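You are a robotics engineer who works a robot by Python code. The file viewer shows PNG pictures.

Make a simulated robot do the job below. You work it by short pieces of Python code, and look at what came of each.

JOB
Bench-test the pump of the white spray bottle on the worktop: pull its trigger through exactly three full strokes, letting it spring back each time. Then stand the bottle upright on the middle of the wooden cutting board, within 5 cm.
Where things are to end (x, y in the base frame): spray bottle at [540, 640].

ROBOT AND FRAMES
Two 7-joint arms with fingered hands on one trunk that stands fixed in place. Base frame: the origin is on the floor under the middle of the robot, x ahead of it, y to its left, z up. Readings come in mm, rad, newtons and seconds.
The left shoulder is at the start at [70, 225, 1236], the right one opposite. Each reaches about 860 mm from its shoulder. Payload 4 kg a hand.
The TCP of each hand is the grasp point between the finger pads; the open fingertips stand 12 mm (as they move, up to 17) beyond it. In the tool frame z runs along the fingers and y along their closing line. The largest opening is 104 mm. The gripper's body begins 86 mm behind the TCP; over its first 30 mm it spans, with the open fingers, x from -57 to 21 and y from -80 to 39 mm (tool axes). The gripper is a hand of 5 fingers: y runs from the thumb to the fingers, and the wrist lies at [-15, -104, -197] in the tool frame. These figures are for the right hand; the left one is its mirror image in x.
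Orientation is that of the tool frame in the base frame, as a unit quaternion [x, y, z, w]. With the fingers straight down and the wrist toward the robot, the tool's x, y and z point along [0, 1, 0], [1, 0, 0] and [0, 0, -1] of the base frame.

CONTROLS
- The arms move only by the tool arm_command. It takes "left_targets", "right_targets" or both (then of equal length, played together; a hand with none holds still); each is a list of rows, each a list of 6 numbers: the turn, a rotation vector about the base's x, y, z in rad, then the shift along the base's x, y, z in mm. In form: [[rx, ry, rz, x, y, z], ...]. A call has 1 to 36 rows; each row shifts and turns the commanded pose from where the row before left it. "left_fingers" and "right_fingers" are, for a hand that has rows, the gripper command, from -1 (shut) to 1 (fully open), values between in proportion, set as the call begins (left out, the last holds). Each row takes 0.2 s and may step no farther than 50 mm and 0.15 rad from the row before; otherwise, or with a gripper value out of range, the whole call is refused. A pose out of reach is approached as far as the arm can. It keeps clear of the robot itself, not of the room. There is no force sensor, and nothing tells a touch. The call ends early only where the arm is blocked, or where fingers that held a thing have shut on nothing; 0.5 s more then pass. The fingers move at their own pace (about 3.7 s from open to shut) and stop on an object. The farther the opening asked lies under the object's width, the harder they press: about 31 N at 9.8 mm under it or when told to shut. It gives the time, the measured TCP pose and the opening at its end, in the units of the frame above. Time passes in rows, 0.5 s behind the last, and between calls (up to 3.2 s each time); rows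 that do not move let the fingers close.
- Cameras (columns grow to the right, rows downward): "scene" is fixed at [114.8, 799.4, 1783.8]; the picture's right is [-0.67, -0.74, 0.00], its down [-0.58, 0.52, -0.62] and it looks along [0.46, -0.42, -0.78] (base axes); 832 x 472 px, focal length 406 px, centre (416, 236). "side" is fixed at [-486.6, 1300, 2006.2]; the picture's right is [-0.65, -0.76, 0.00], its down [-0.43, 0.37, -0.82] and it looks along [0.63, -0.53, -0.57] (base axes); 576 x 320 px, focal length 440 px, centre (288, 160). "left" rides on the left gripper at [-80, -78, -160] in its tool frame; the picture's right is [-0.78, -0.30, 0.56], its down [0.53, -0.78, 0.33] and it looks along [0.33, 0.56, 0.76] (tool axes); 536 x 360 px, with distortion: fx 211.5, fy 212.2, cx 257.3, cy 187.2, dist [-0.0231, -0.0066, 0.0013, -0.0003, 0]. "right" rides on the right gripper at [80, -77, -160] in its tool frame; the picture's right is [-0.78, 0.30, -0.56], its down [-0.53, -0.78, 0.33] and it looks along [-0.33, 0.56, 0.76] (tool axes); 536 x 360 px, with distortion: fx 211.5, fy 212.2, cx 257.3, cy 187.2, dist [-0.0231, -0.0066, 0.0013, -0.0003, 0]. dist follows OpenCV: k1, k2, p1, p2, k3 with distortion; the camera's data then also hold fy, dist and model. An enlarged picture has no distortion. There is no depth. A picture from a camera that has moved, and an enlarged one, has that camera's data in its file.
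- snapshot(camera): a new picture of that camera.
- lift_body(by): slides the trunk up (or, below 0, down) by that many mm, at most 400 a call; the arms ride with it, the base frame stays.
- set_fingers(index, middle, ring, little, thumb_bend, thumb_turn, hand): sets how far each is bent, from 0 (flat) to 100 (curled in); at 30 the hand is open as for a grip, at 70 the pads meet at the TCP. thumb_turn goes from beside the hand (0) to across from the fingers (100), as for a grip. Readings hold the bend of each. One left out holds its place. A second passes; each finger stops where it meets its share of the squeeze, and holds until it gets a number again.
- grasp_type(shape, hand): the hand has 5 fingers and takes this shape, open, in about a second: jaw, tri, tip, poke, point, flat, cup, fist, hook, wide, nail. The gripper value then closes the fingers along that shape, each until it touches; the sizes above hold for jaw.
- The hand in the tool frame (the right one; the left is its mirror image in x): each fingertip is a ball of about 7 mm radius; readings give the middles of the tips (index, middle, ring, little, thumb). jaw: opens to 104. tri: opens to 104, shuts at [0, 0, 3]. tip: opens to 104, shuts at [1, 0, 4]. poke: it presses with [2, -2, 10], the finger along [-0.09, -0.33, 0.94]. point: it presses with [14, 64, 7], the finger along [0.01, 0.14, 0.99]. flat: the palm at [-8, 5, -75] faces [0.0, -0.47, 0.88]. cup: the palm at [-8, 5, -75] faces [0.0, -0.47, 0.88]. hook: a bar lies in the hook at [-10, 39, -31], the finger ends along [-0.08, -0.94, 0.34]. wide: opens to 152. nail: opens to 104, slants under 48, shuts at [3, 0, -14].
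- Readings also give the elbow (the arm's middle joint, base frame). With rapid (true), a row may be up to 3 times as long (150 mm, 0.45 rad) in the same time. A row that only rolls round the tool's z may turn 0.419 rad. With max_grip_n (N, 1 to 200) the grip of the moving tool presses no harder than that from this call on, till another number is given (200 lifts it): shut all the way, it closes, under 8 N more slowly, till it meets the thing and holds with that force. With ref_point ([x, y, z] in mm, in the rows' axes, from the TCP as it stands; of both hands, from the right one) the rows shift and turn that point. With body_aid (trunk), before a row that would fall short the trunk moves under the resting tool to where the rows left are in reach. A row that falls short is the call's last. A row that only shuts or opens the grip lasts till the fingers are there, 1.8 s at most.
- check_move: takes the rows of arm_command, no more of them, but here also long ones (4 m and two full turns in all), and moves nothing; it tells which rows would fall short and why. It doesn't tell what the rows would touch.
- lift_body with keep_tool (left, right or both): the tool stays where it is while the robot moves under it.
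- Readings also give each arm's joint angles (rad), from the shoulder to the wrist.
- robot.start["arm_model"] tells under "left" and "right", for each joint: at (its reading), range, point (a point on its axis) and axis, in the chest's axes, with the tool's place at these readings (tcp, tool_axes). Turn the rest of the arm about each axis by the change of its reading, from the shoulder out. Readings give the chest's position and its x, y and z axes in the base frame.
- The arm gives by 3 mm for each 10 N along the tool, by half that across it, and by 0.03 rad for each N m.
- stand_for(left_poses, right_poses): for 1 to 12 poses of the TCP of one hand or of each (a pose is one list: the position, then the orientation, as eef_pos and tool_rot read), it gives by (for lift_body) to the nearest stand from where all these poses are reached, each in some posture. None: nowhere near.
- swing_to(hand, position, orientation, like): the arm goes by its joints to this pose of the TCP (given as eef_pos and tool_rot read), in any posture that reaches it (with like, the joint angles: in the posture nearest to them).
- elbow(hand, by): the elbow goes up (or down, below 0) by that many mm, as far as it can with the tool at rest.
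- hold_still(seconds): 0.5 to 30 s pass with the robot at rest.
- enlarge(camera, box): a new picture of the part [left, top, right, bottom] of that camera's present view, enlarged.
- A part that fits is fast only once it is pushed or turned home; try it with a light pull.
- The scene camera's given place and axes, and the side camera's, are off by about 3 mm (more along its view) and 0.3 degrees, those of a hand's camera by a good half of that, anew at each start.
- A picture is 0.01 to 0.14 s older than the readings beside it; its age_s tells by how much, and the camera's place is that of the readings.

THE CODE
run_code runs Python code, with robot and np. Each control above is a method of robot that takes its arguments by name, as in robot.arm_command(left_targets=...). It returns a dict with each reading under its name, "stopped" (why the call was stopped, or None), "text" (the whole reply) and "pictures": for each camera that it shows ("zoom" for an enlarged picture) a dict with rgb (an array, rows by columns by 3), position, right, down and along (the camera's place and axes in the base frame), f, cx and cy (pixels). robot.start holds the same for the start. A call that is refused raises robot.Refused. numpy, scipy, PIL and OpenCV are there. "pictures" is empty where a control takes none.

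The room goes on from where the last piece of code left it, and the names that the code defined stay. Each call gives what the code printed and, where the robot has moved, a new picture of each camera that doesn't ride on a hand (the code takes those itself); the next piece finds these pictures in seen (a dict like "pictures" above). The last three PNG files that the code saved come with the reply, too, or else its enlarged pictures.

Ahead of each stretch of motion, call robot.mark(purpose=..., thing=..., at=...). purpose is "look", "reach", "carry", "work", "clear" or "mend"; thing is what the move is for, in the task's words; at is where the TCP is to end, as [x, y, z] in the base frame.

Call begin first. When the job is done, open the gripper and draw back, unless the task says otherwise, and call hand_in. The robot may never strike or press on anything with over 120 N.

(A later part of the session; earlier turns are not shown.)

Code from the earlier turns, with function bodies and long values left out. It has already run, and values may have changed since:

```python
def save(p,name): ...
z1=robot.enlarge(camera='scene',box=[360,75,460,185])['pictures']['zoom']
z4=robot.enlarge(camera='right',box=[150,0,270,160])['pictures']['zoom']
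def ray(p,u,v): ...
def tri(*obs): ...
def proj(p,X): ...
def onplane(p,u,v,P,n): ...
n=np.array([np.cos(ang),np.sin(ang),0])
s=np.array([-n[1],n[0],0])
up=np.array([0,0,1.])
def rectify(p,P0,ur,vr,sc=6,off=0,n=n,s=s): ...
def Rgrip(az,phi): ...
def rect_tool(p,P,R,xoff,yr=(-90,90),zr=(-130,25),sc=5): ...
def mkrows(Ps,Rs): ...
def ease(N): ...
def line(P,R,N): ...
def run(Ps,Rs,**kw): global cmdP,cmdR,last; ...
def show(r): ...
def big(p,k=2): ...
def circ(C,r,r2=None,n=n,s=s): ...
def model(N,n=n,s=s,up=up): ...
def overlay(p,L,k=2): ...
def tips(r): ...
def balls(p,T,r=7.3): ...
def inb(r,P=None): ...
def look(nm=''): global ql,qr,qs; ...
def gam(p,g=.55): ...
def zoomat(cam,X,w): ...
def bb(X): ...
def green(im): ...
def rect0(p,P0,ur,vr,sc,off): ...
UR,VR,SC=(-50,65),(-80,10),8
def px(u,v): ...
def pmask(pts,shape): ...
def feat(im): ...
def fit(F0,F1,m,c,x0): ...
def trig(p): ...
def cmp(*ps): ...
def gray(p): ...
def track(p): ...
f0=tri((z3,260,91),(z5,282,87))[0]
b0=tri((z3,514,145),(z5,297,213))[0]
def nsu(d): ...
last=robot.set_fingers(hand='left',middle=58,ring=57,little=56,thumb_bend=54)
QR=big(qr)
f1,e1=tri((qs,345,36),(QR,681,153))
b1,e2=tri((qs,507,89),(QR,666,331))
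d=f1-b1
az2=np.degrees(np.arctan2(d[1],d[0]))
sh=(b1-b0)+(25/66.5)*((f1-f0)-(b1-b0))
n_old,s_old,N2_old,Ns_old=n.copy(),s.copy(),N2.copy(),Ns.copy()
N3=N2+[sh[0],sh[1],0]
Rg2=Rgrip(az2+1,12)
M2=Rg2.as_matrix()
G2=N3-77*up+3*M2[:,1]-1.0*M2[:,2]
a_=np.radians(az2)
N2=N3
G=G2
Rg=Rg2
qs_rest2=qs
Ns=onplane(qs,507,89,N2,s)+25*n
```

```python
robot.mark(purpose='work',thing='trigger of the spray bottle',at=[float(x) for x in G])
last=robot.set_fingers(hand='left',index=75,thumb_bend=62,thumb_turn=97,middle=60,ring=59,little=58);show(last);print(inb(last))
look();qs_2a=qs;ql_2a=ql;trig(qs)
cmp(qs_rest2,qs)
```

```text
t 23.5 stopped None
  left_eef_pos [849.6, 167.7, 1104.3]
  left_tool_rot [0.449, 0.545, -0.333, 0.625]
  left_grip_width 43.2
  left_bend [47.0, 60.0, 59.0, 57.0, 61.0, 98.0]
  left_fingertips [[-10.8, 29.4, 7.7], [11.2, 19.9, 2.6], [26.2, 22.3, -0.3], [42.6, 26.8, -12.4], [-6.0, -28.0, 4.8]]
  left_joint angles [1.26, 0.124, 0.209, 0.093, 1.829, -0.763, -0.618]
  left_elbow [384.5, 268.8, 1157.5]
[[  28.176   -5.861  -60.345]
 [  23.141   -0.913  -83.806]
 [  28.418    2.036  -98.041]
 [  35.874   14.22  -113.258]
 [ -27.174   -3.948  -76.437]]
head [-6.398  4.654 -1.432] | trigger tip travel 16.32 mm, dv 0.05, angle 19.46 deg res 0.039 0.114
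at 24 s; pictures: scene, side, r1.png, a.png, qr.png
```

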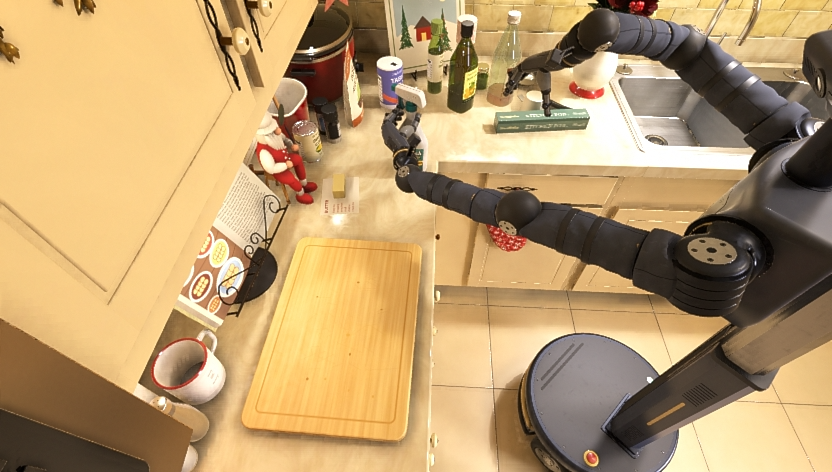

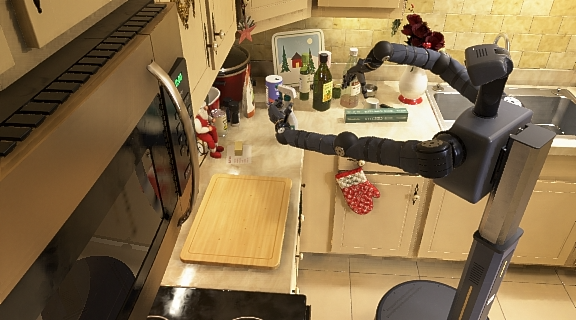

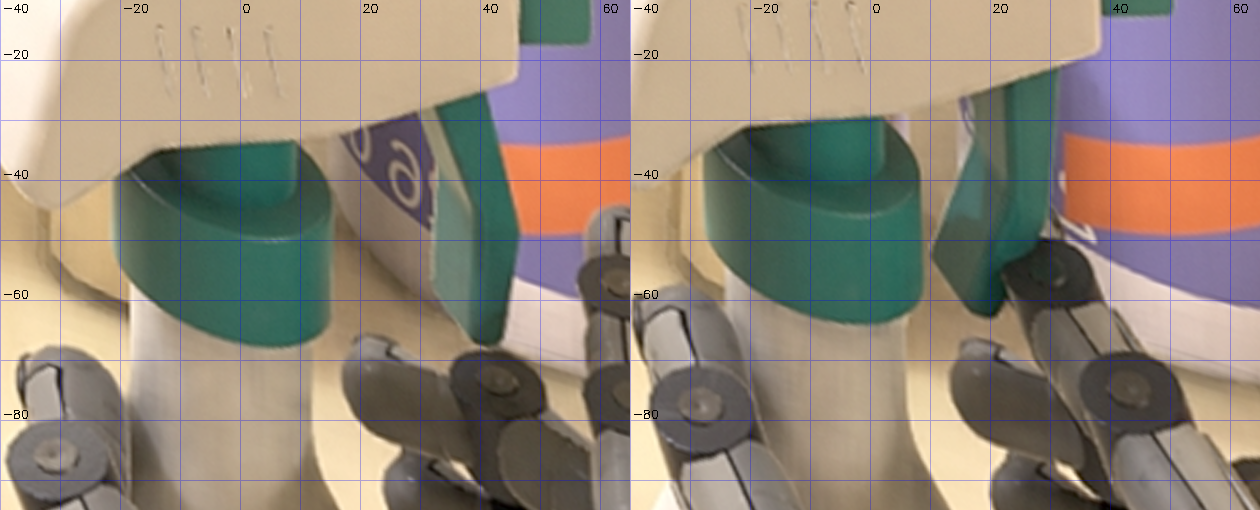

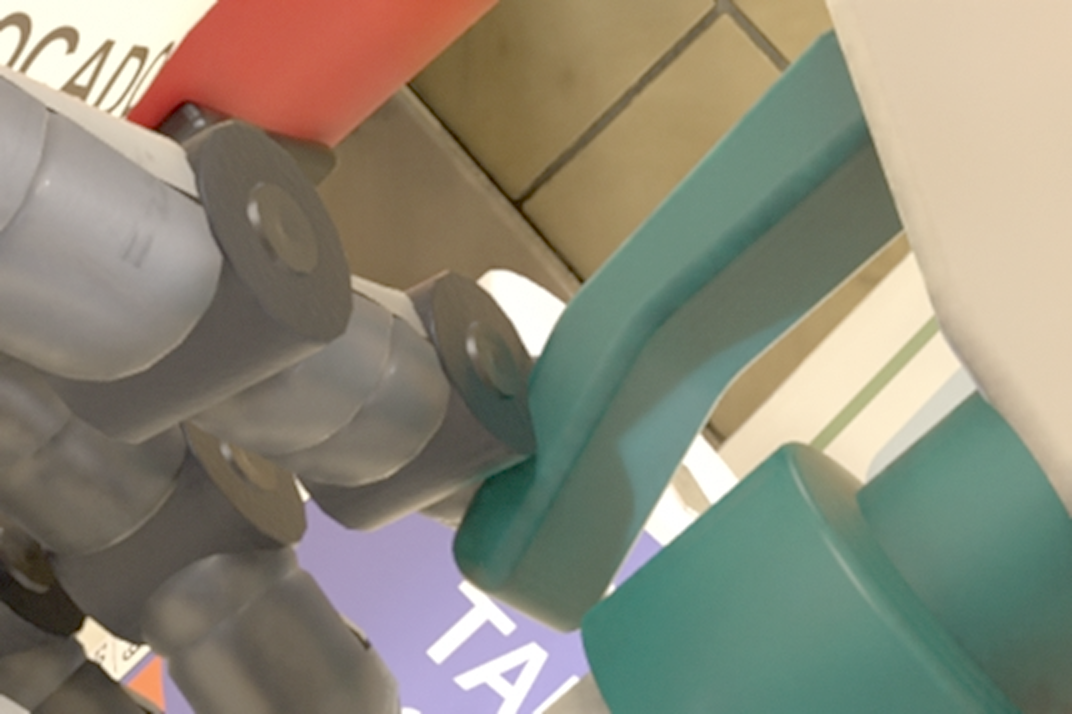

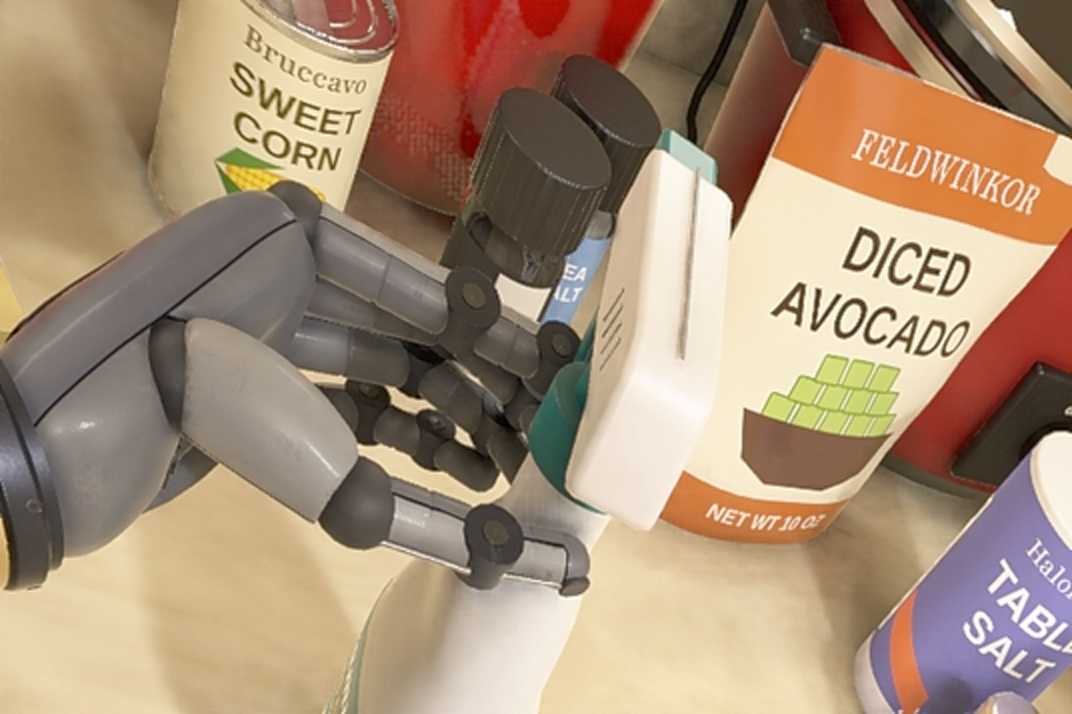

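```python
last=robot.set_fingers(hand='left',index=25,thumb_bend=56);show(last);print(inb(last))
look();trig(qs)
cmp(qs_rest2,qs)
```

```text
t 24.9 stopped None
  left_eef_pos [849.5, 166.6, 1105.2]
  left_tool_rot [0.451, 0.544, -0.329, 0.626]
  left_grip_width 78.8
  left_bend [26.0, 60.0, 59.0, 57.0, 53.0, 98.0]
  left_fingertips [[-6.8, 65.9, 0.1], [11.2, 19.9, 2.6], [26.2, 22.3, -0.3], [42.6, 26.8, -12.4], [-3.8, -26.7, 3.8]]
  left_joint angles [1.26, 0.124, 0.213, 0.087, 1.833, -0.768, -0.635]
  left_elbow [384.5, 268.8, 1157.5]
[[  63.937    1.501  -55.599]
 [  22.711   -1.828  -82.721]
 [  28.104    1.167  -96.903]
 [  35.66    13.405 -112.027]
 [ -25.951   -3.978  -77.682]]
head [-0.159 -0.151  0.097] | trigger tip travel 0.07 mm, dv 0.06, angle 0.10 deg res 0.002 0.003
at 25 s; pictures: scene, side, r1.png, a.png, qr.png
```

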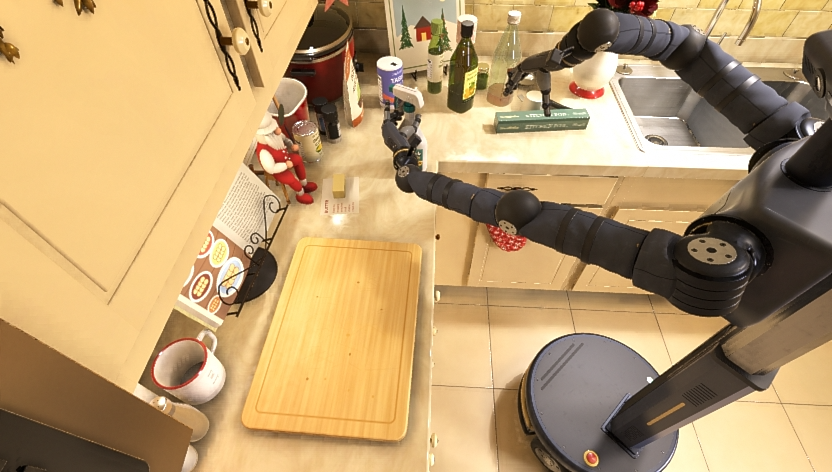

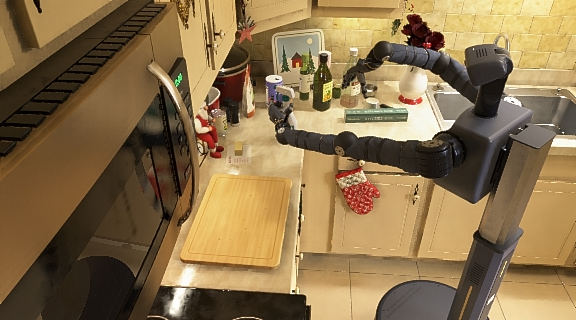

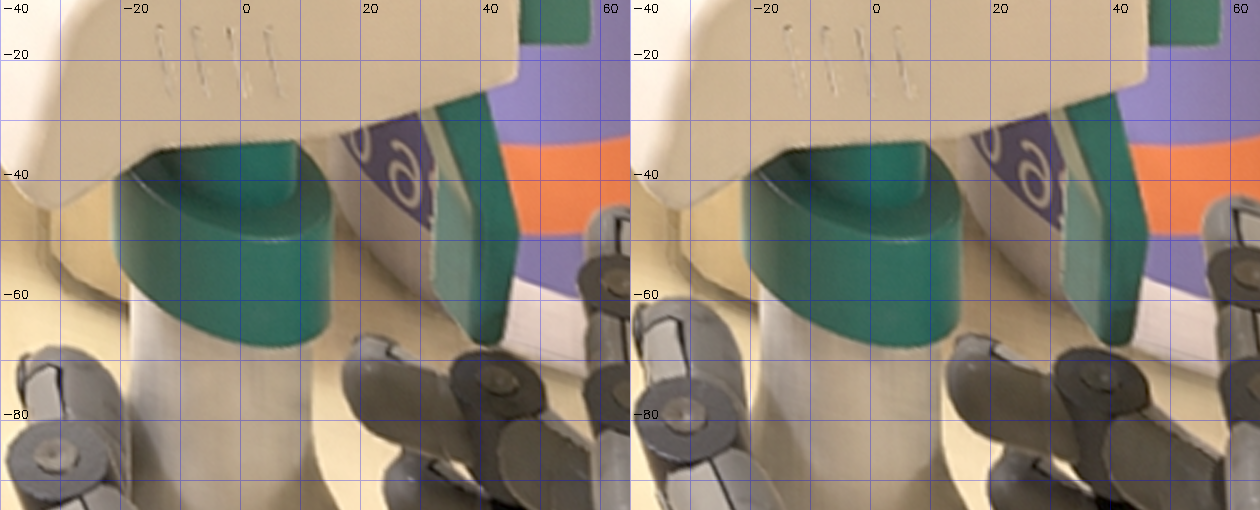

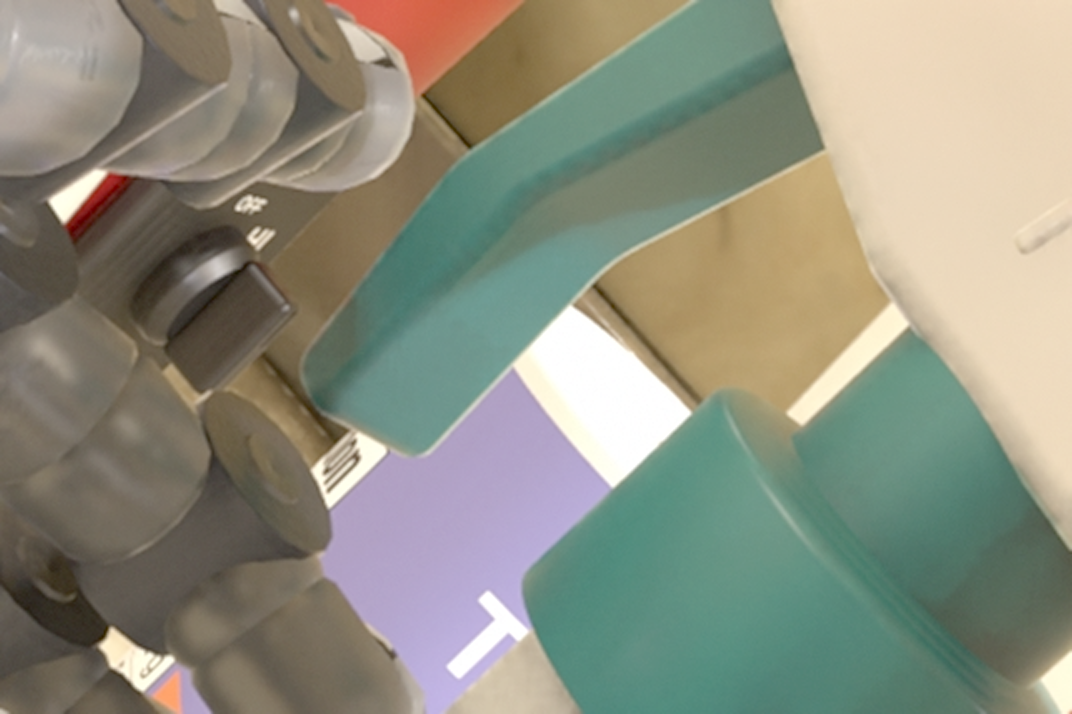

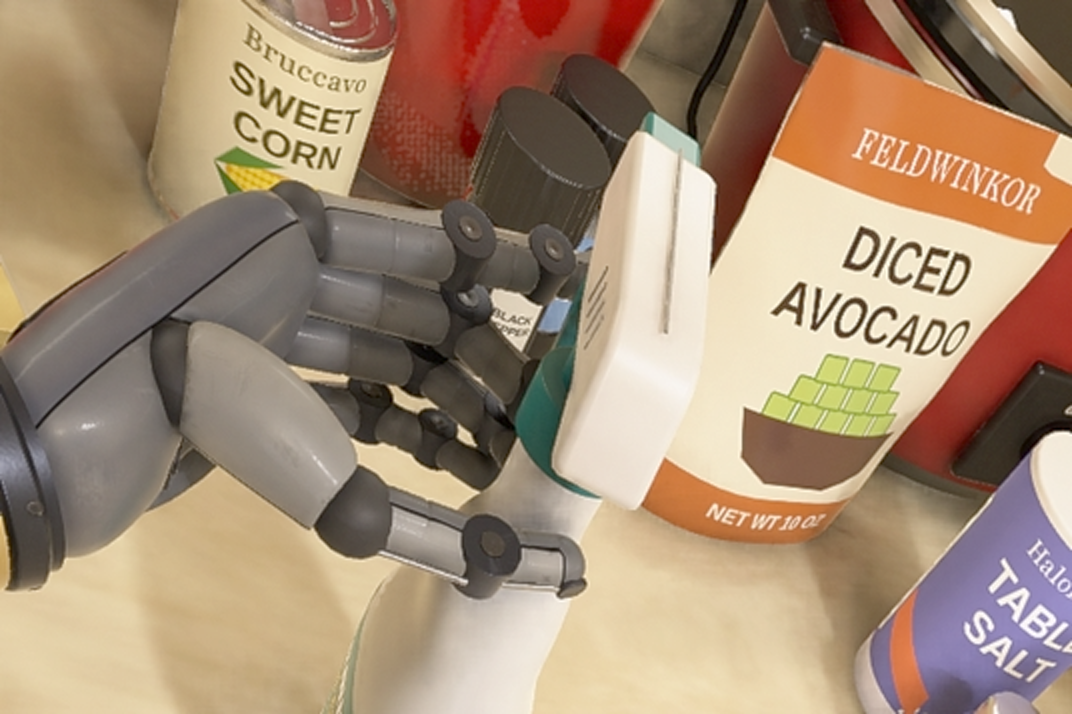

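```python
robot.mark(purpose='work',thing='trigger of the spray bottle',at=[float(x) for x in G])
last=robot.set_fingers(hand='left',index=75,thumb_bend=64);show(last);print(inb(last))
look();qs_3a=qs;ql_3a=ql;trig(qs)
cmp(qs_2a,qs)
```

```text
t 26.2 stopped None
  left_eef_pos [850.5, 168.0, 1104.0]
  left_tool_rot [0.449, 0.546, -0.333, 0.624]
  left_grip_width 44.9
  left_bend [44.0, 60.0, 59.0, 57.0, 64.0, 99.0]
  left_fingertips [[-11.6, 38.1, 6.4], [11.2, 19.9, 2.6], [26.2, 22.3, -0.3], [42.6, 26.8, -12.4], [-4.7, -22.0, 4.8]]
  left_joint angles [1.265, 0.126, 0.211, 0.08, 1.831, -0.766, -0.625]
  left_elbow [386.6, 271.1, 1160.1]
[[  37.5     -4.498  -58.209]
 [  24.077   -0.943  -84.146]
 [  29.331    2.041  -98.383]
 [  36.759   14.262 -113.583]
 [ -20.087   -3.901  -76.798]]
head [ 1.741  1.246 -0.588] | trigger tip travel 16.01 mm, dv 0.26, angle 18.70 deg res 0.008 0.117
at 26 s; pictures: scene, side, r1.png, a.png, qr.png
```

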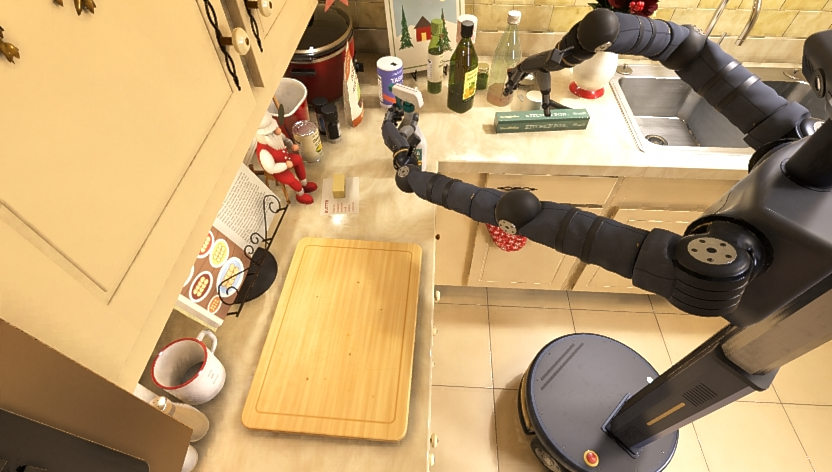

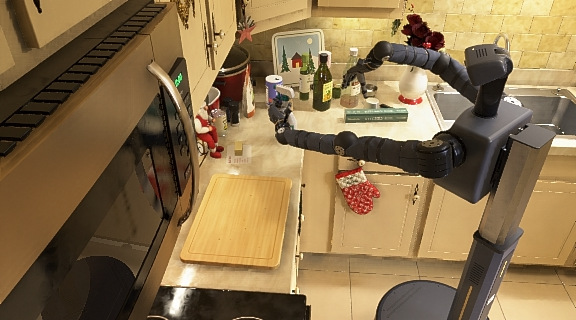

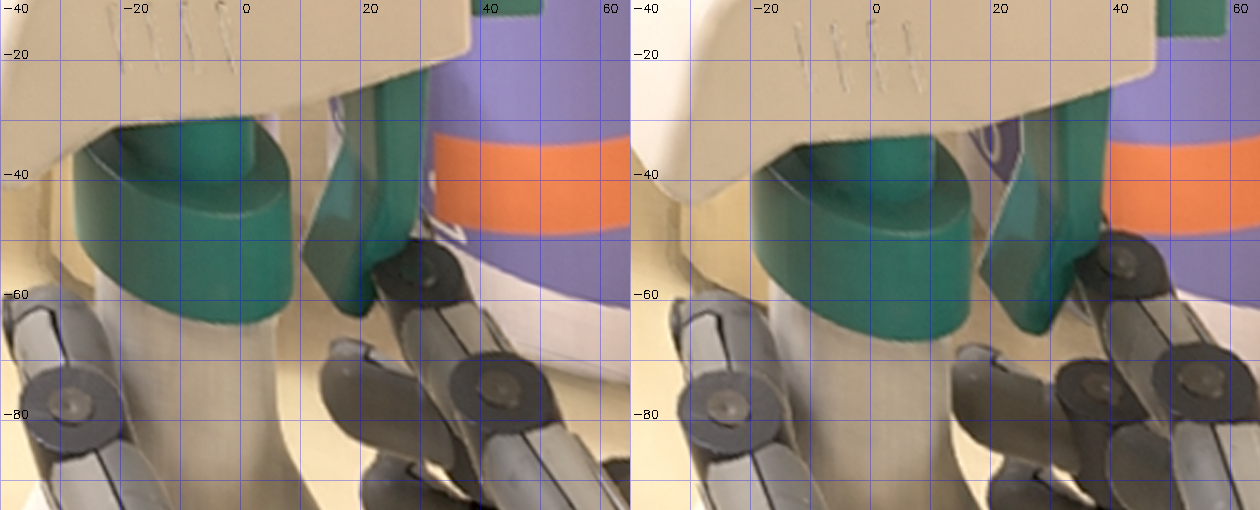

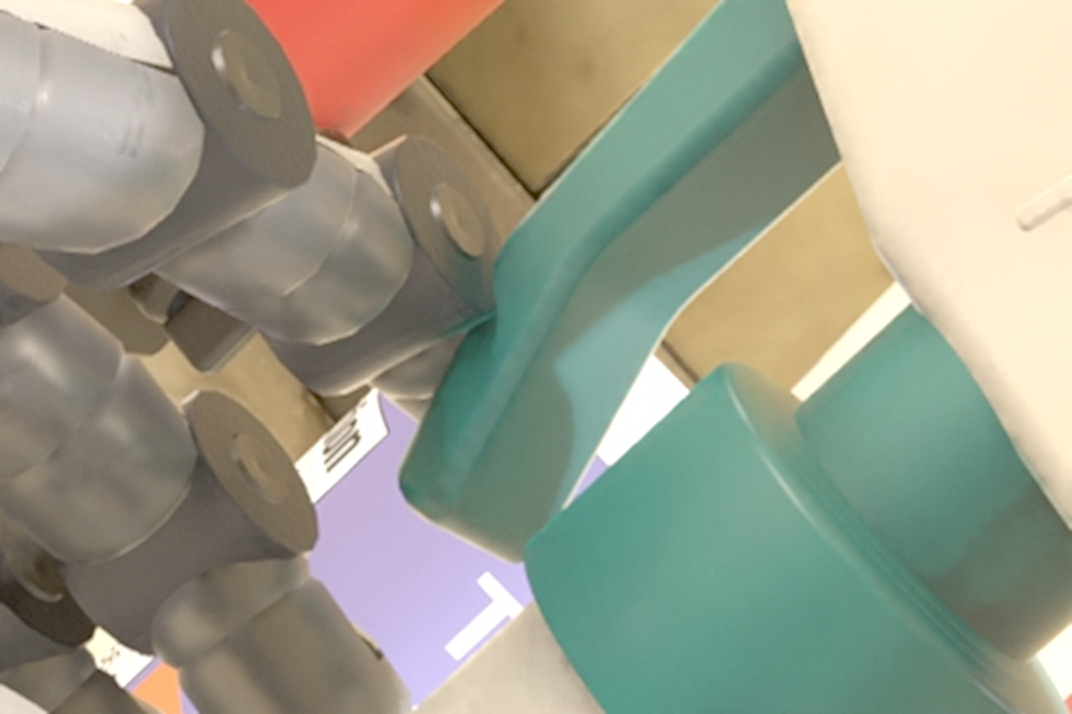

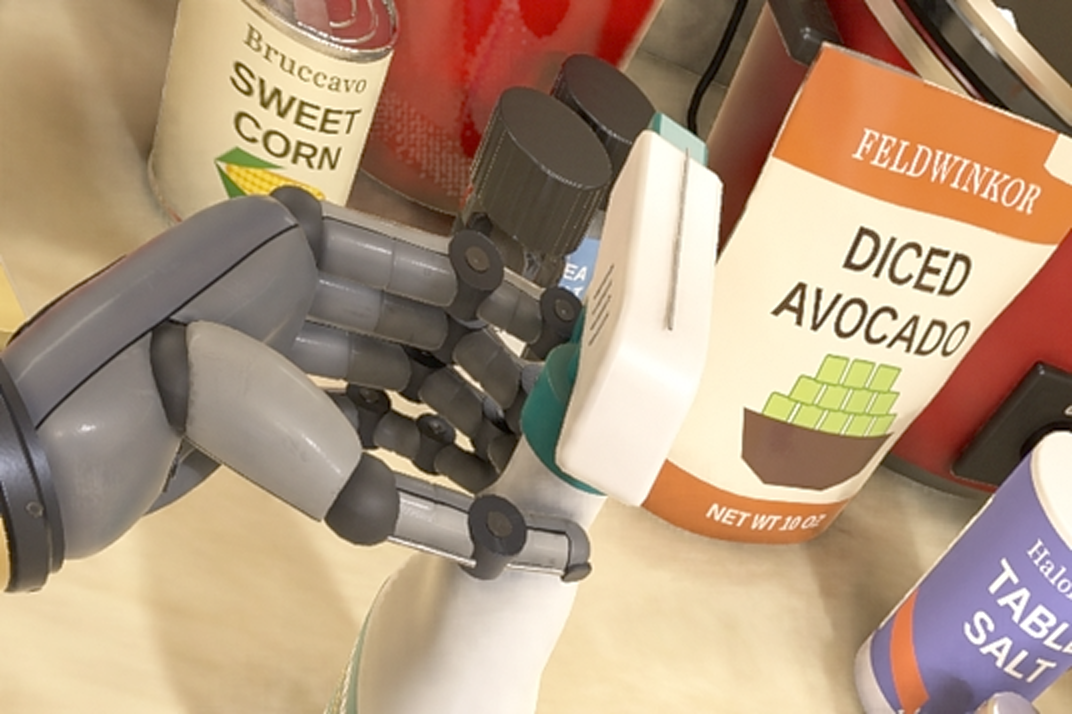

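```python
last=robot.set_fingers(hand='left',index=22,thumb_bend=56);show(last);print(inb(last))
look();trig(qs)
e1=robot.enlarge(camera='side',box=[240,245,312,285])['pictures']['zoom']
e2=robot.enlarge(camera='scene',box=[350,400,460,462])['pictures']['zoom']
save(qs,'qs.png');save(big(e1,1.5),'e1.png');save(e2,'e2.png')
```

```text
t 27.7 stopped None
  left_eef_pos [849.2, 165.4, 1104.4]
  left_tool_rot [0.452, 0.544, -0.33, 0.626]
  left_grip_width 82.9
  left_bend [22.0, 60.0, 59.0, 57.0, 53.0, 98.0]
  left_fingertips [[-8.2, 70.4, -2.1], [11.2, 19.9, 2.6], [26.2, 22.3, -0.3], [42.6, 26.8, -12.4], [-3.8, -28.1, 3.8]]
  left_joint angles [1.26, 0.124, 0.215, 0.089, 1.833, -0.768, -0.635]
  left_elbow [388.1, 268.6, 1155.8]
[[  67.299    2.614  -54.111]
 [  21.986   -2.884  -83.526]
 [  27.383    0.102  -97.707]
 [  34.965   12.326 -112.83 ]
 [ -28.05    -4.945  -78.768]]
head [ 2.057  0.86  -0.173] | trigger tip travel 0.42 mm, dv 0.52, angle 0.54 deg res 0.005 0.027
at 28 s; pictures: scene, side, qs.png, e1.png, e2.png
```

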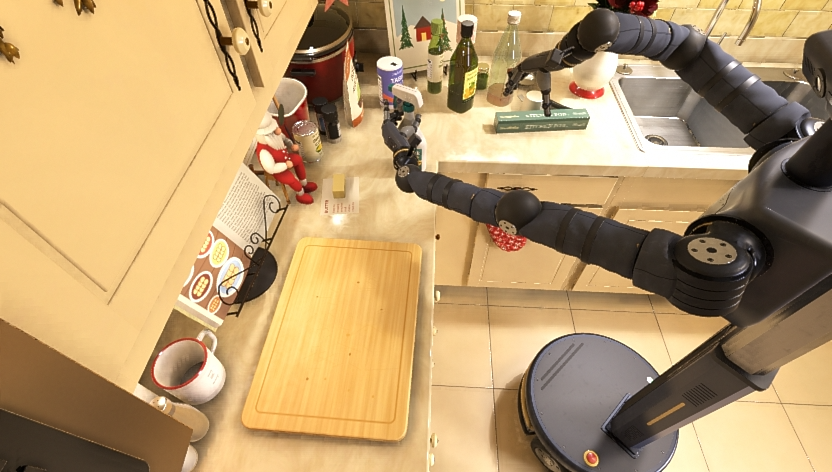

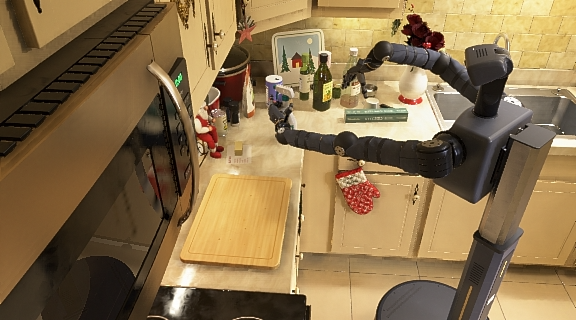

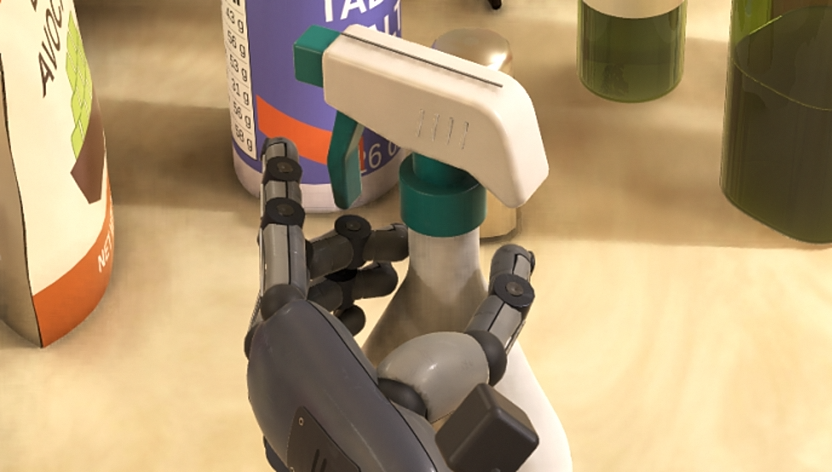

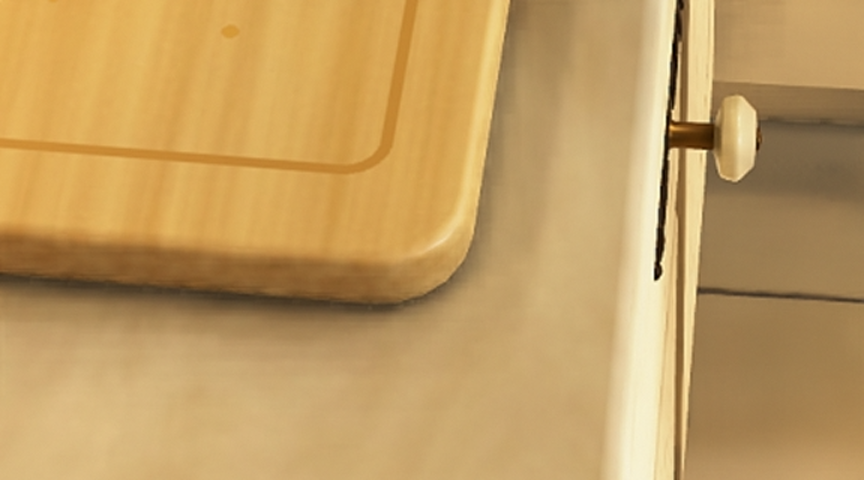

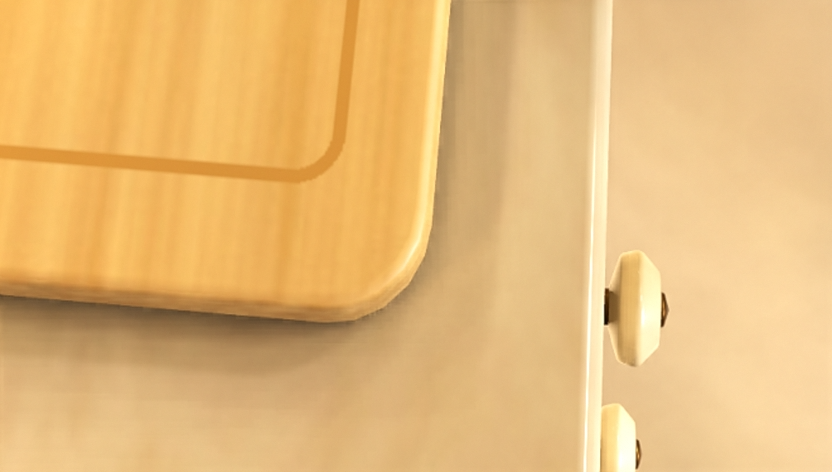

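```python
E1=big(e1,1.5)
pb=onplane(E1,300,301,[0,0,912],up);o_,d_=ray(E1,300,252);hd=np.array([d_[0],d_[1],0])
print('board thickness',onplane(E1,300,252,pb,hd)-pb)
robot.mark(purpose='reach',thing='white spray bottle',at=[float(x) for x in G])
last=robot.set_fingers(hand='left',middle=74,ring=68,thumb_bend=67,thumb_turn=99);show(last);print(inb(last))
look();trig(qs);ql_grip=ql
```

```text
board thickness [-0.334 -0.461 19.092]
t 29.0 stopped None
  left_eef_pos [849.1, 166.5, 1108.4]
  left_tool_rot [0.454, 0.541, -0.326, 0.628]
  left_grip_width 76.9
  left_bend [22.0, 64.0, 62.0, 57.0, 68.0, 100.0]
  left_fingertips [[-7.1, 69.8, -2.0], [12.3, 14.5, 3.5], [29.5, 16.5, 2.1], [42.6, 26.0, -12.6], [-0.3, -20.9, 5.7]]
  left_joint angles [1.258, 0.126, 0.215, 0.094, 1.834, -0.771, -0.642]
  left_elbow [386.1, 266.9, 1154.8]
[[  67.002    3.687  -50.566]
 [  17.361   -2.798  -81.525]
 [  23.029   -1.323  -97.88 ]
 [  34.876   13.581 -108.626]
 [ -19.885   -5.685  -76.926]]
head [-0.46  -0.118  1.759] | trigger tip travel -1.40 mm, dv -0.12, angle -1.55 deg res 0.014 0.025
at 29 s; pictures: scene, side, ql.png, qr.png, qs.png
```

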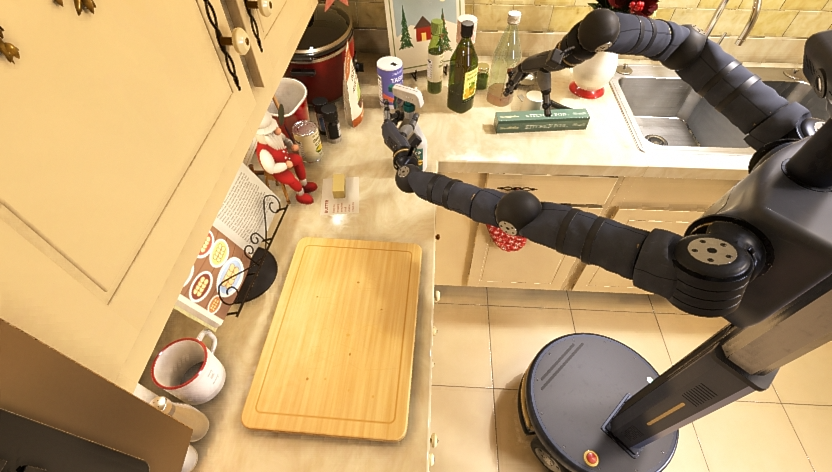

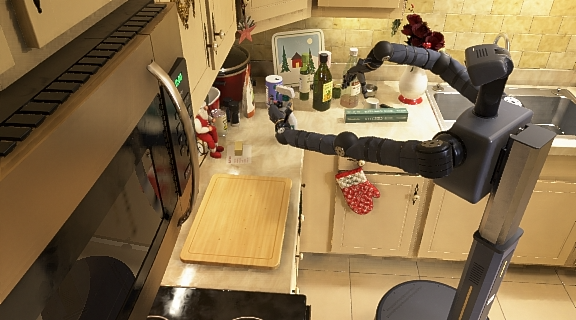

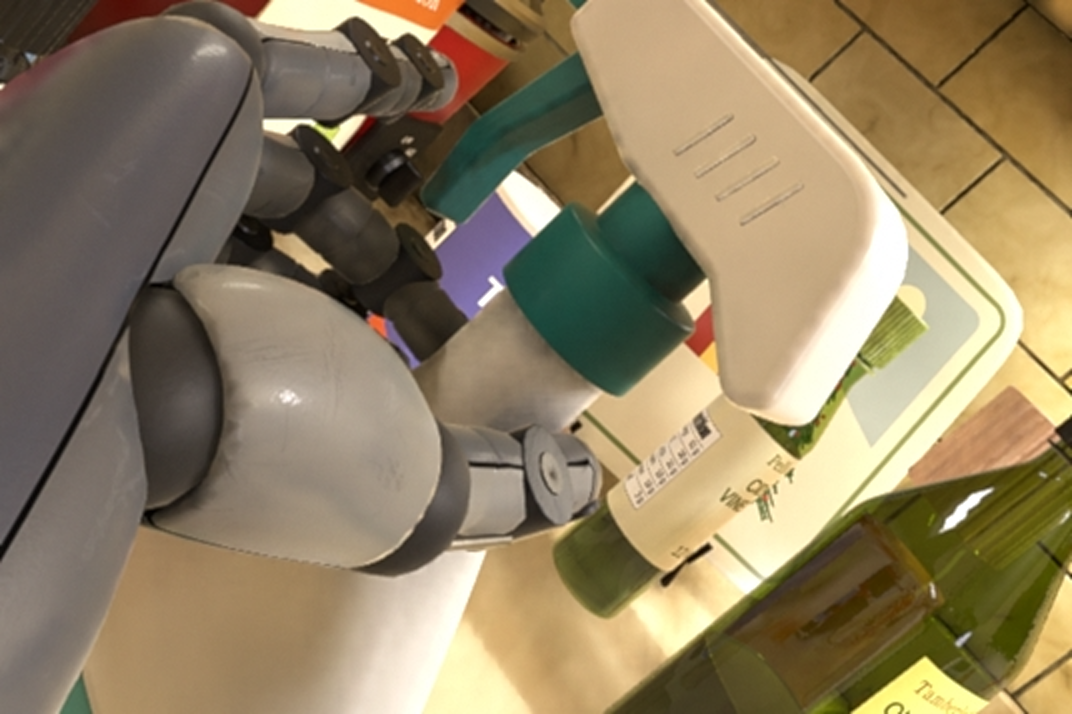

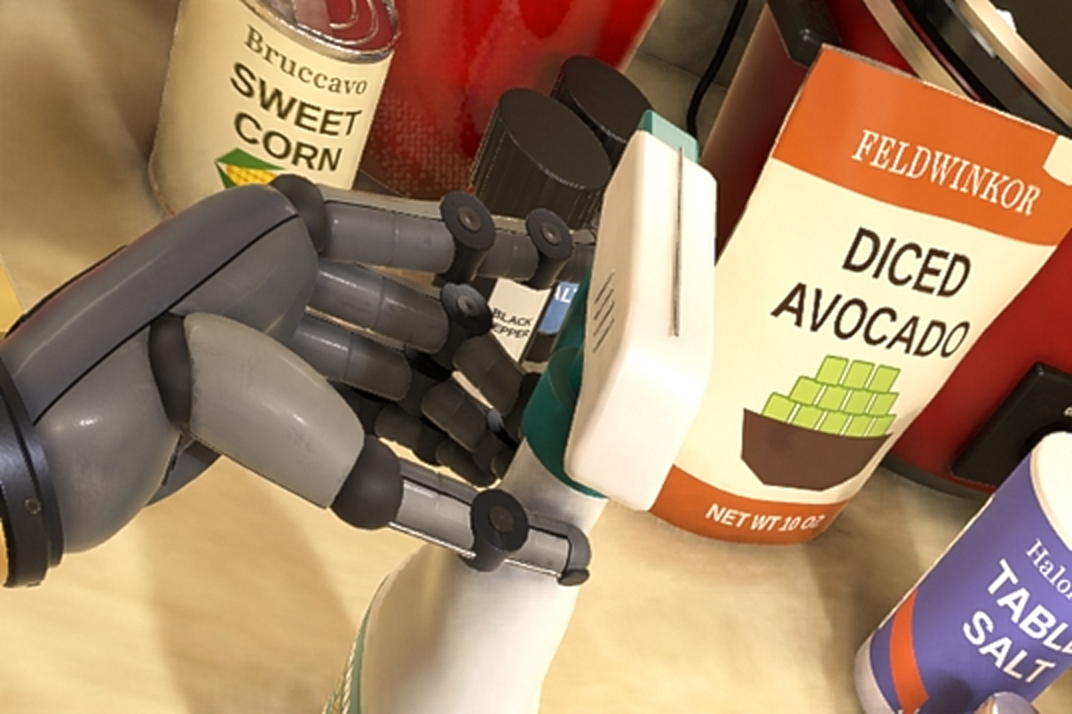

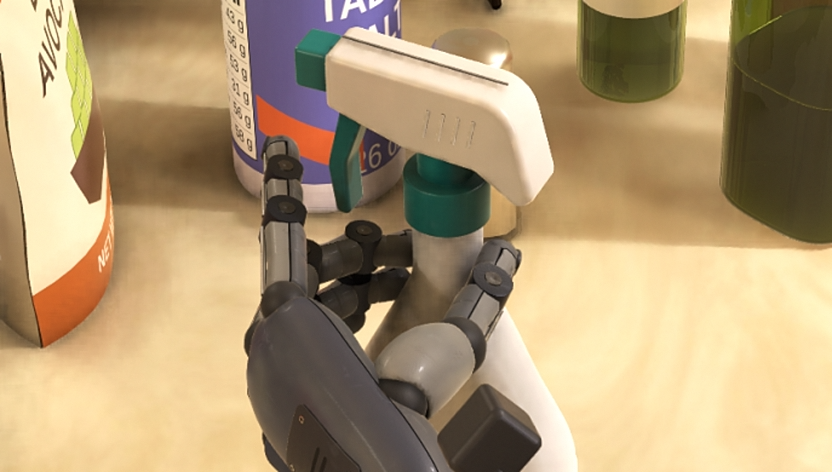

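```python
robot.mark(purpose='carry',thing='white spray bottle',at=[540,640,float(G[2]+20)])
L1=G+[-5,7,45]
run(*line(L1,Rg,6))
ql=robot.enlarge(camera='left',box=[185,150,350,300])['pictures']['zoom'];ql_lift=ql
zr=robot.enlarge(camera='right',box=[150,0,280,160])['pictures']['zoom']
zb=robot.enlarge(camera='scene',box=[360,65,460,185])['pictures']['zoom']
save(big(ql),'ql.png');save(big(zr),'qr.png');save(zb,'qs.png')
```

```text
t 31.3 stopped None
  left_eef_pos [845.5, 174.2, 1149.3]
  left_tool_rot [0.451, 0.545, -0.33, 0.625]
  left_grip_width 75.8
  left_bend [22.0, 64.0, 64.0, 57.0, 69.0, 100.0]
  left_fingertips [[-7.1, 69.8, -2.0], [12.6, 16.1, 2.9], [28.8, 13.7, 1.9], [42.6, 26.0, -12.6], [2.6, -19.8, 6.2]]
  left_joint angles [1.094, 0.173, -0.058, 0.569, 1.785, -0.651, -0.176]
  left_elbow [369.0, 278.1, 1103.4]
at 31 s; pictures: scene, side, ql.png, qr.png, qs.png
```

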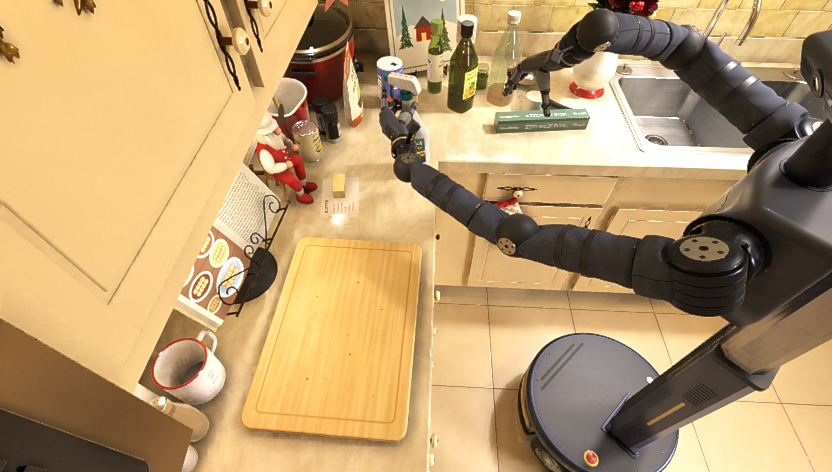

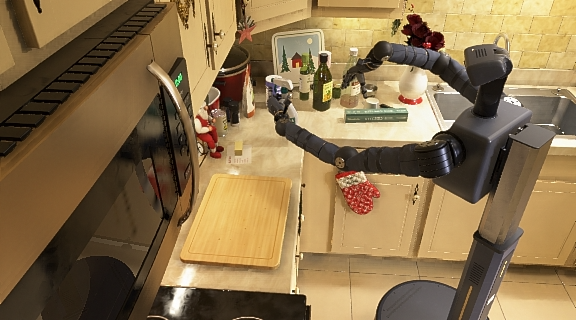

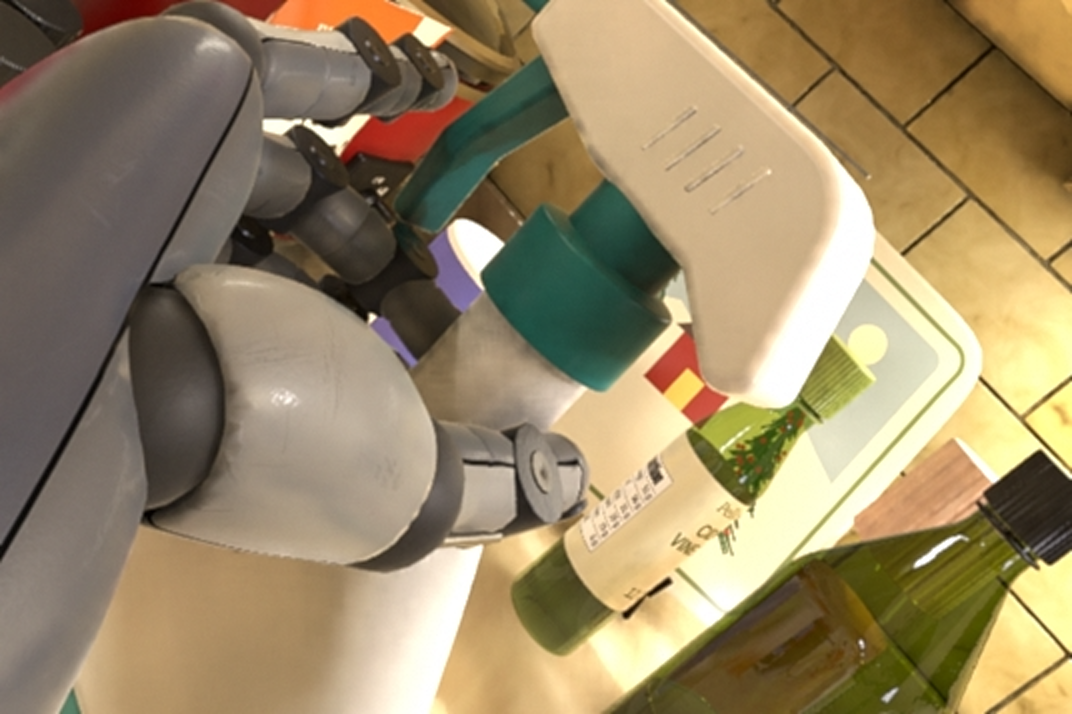

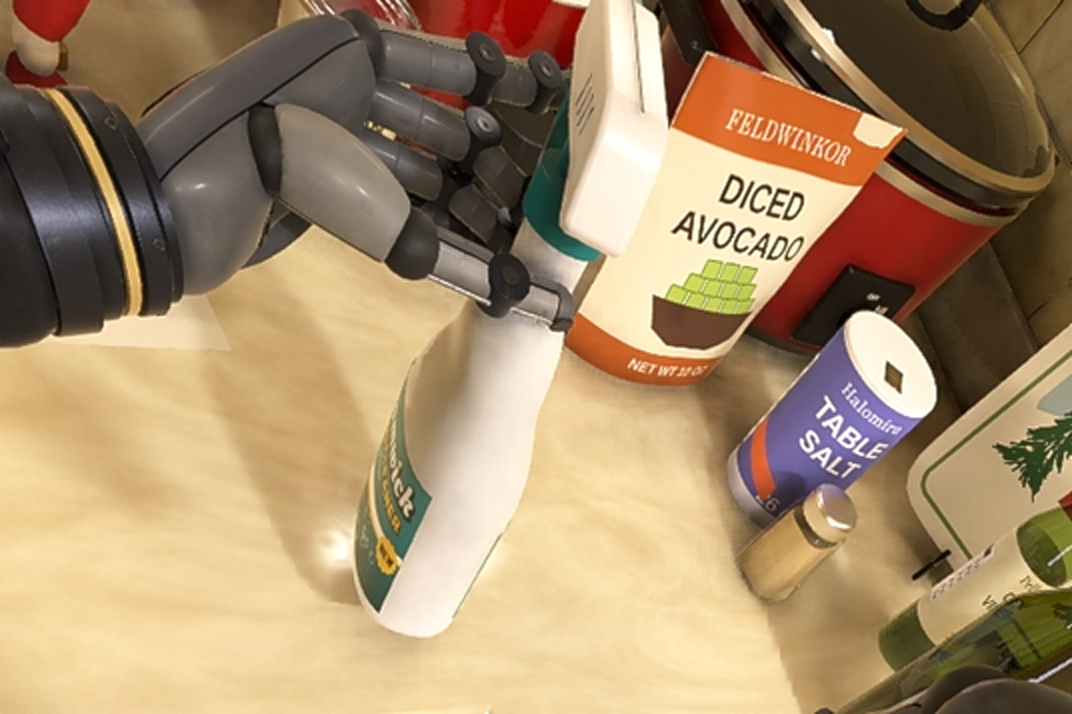

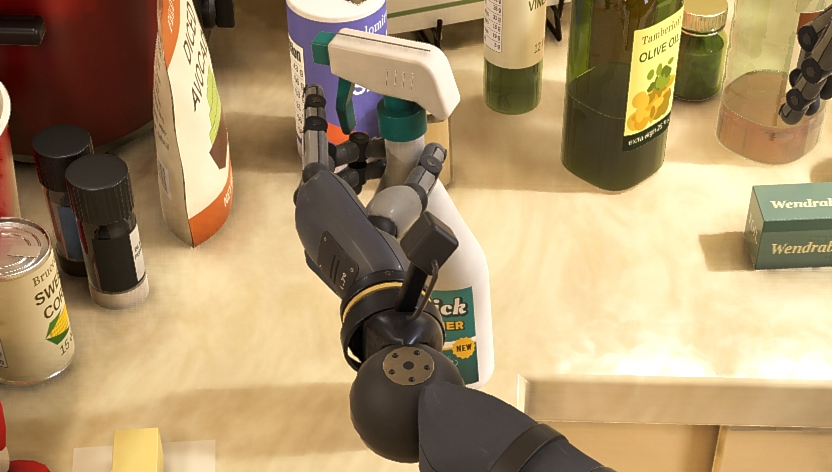

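```python
ZR=big(zr)
new0=tri((z1,468,375),(z4,205,302));new1=tri((zb,463,348),(ZR,386,554))
sb1=tri((zb,429,51),(ZR,641,92))
print(new0,new1,sb1)
v0=new0[0]-b0;v1=new1[0]-sb1[0]
print('orig',np.array([v0@n_old,v0@s_old,v0[2]]),np.linalg.norm(v0))
for az in(22,25,28):
    a_=np.radians(az);print(az,np.array([v1@[np.cos(a_),np.sin(a_),0],v1@[-np.sin(a_),np.cos(a_),0],v1[2]]),np.linalg.norm(v1))
ql=robot.enlarge(camera='left',box=[185,150,350,300])['pictures']['zoom'];save(big(ql),'ql.png')
```

```text
(array([797.946, 159.446, 961.515]), [1.8, 1.8]) (array([ 789.099,  169.286, 1007.256]), [1.5, 1.5]) (array([ 828.252,  167.591, 1226.907]), [1.0, 1.0])
orig [ -17.871   22.013 -220.151] 221.96971752160175
22 [ -35.667   16.239 -219.652] 223.12029366590613
25 [ -34.769   18.083 -219.652] 223.12029366590613
28 [ -33.775   19.878 -219.652] 223.12029366590613
at 31 s; pictures: ql.png
```

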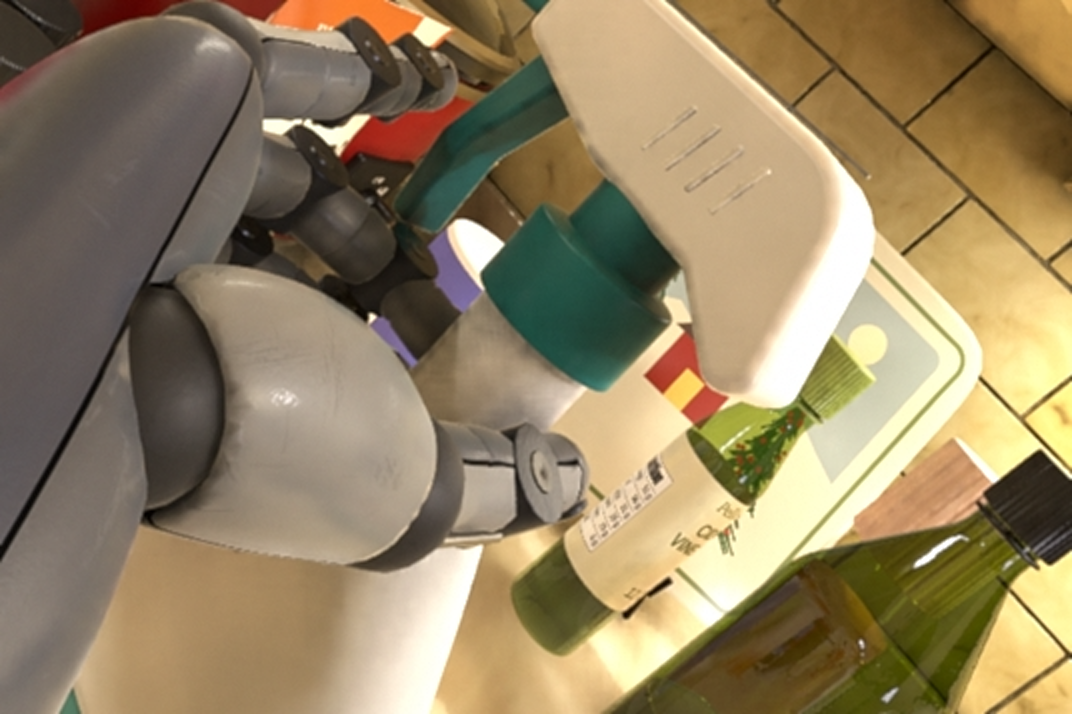

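```python
Rb=Rgrip(68,16.5);Mb=Rb.as_matrix()
B=np.array([540.5,641.5,1126.])
Ps,Rs=line(B+[0,0,16],Rb,24)
e=ease(24);Ps=[p+up*18*np.sin(np.pi*k) for p,k in zip(Ps,e)]
t=robot.check_move(left_targets=mkrows(Ps,Rs))['text'];print(t)
if t.startswith('every row'):
    robot.mark(purpose='carry',thing='white spray bottle',at=[float(x) for x in B])
    run(Ps,Rs)
ql=robot.enlarge(camera='left',box=[185,150,350,300])['pictures']['zoom']
a=zoomat('scene',np.array([540,640,1080.]),300);c=zoomat('side',np.array([540,640,1070.]),170)
save(big(ql),'ql.png');save(a,'a.png');save(big(c,2),'c.png')
```

```text
every row is in reach
left fingertips at the last pose, as now bent (base frame): [[563.0, 703.0, 1169.0], [550.0, 658.0, 1134.0], [550.0, 661.0, 1118.0], [543.0, 681.0, 1108.0], [539.0, 622.0, 1135.0]]
t 37.1 stopped None
  left_eef_pos [541.2, 641.4, 1142.9]
  left_tool_rot [0.234, 0.668, -0.033, 0.706]
  left_grip_width 75.8
  left_bend [22.0, 64.0, 64.0, 57.0, 69.0, 100.0]
  left_fingertips [[-7.1, 69.8, -2.0], [12.6, 16.1, 2.9], [28.8, 13.7, 1.9], [42.6, 26.0, -12.6], [0.4, -19.6, 6.5]]
  left_joint angles [-0.038, 0.749, 0.682, 1.524, 1.67, -0.365, 0.389]
  left_elbow [75.3, 460.6, 1001.8]
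at 37 s; pictures: scene, side, ql.png, a.png, c.png
```

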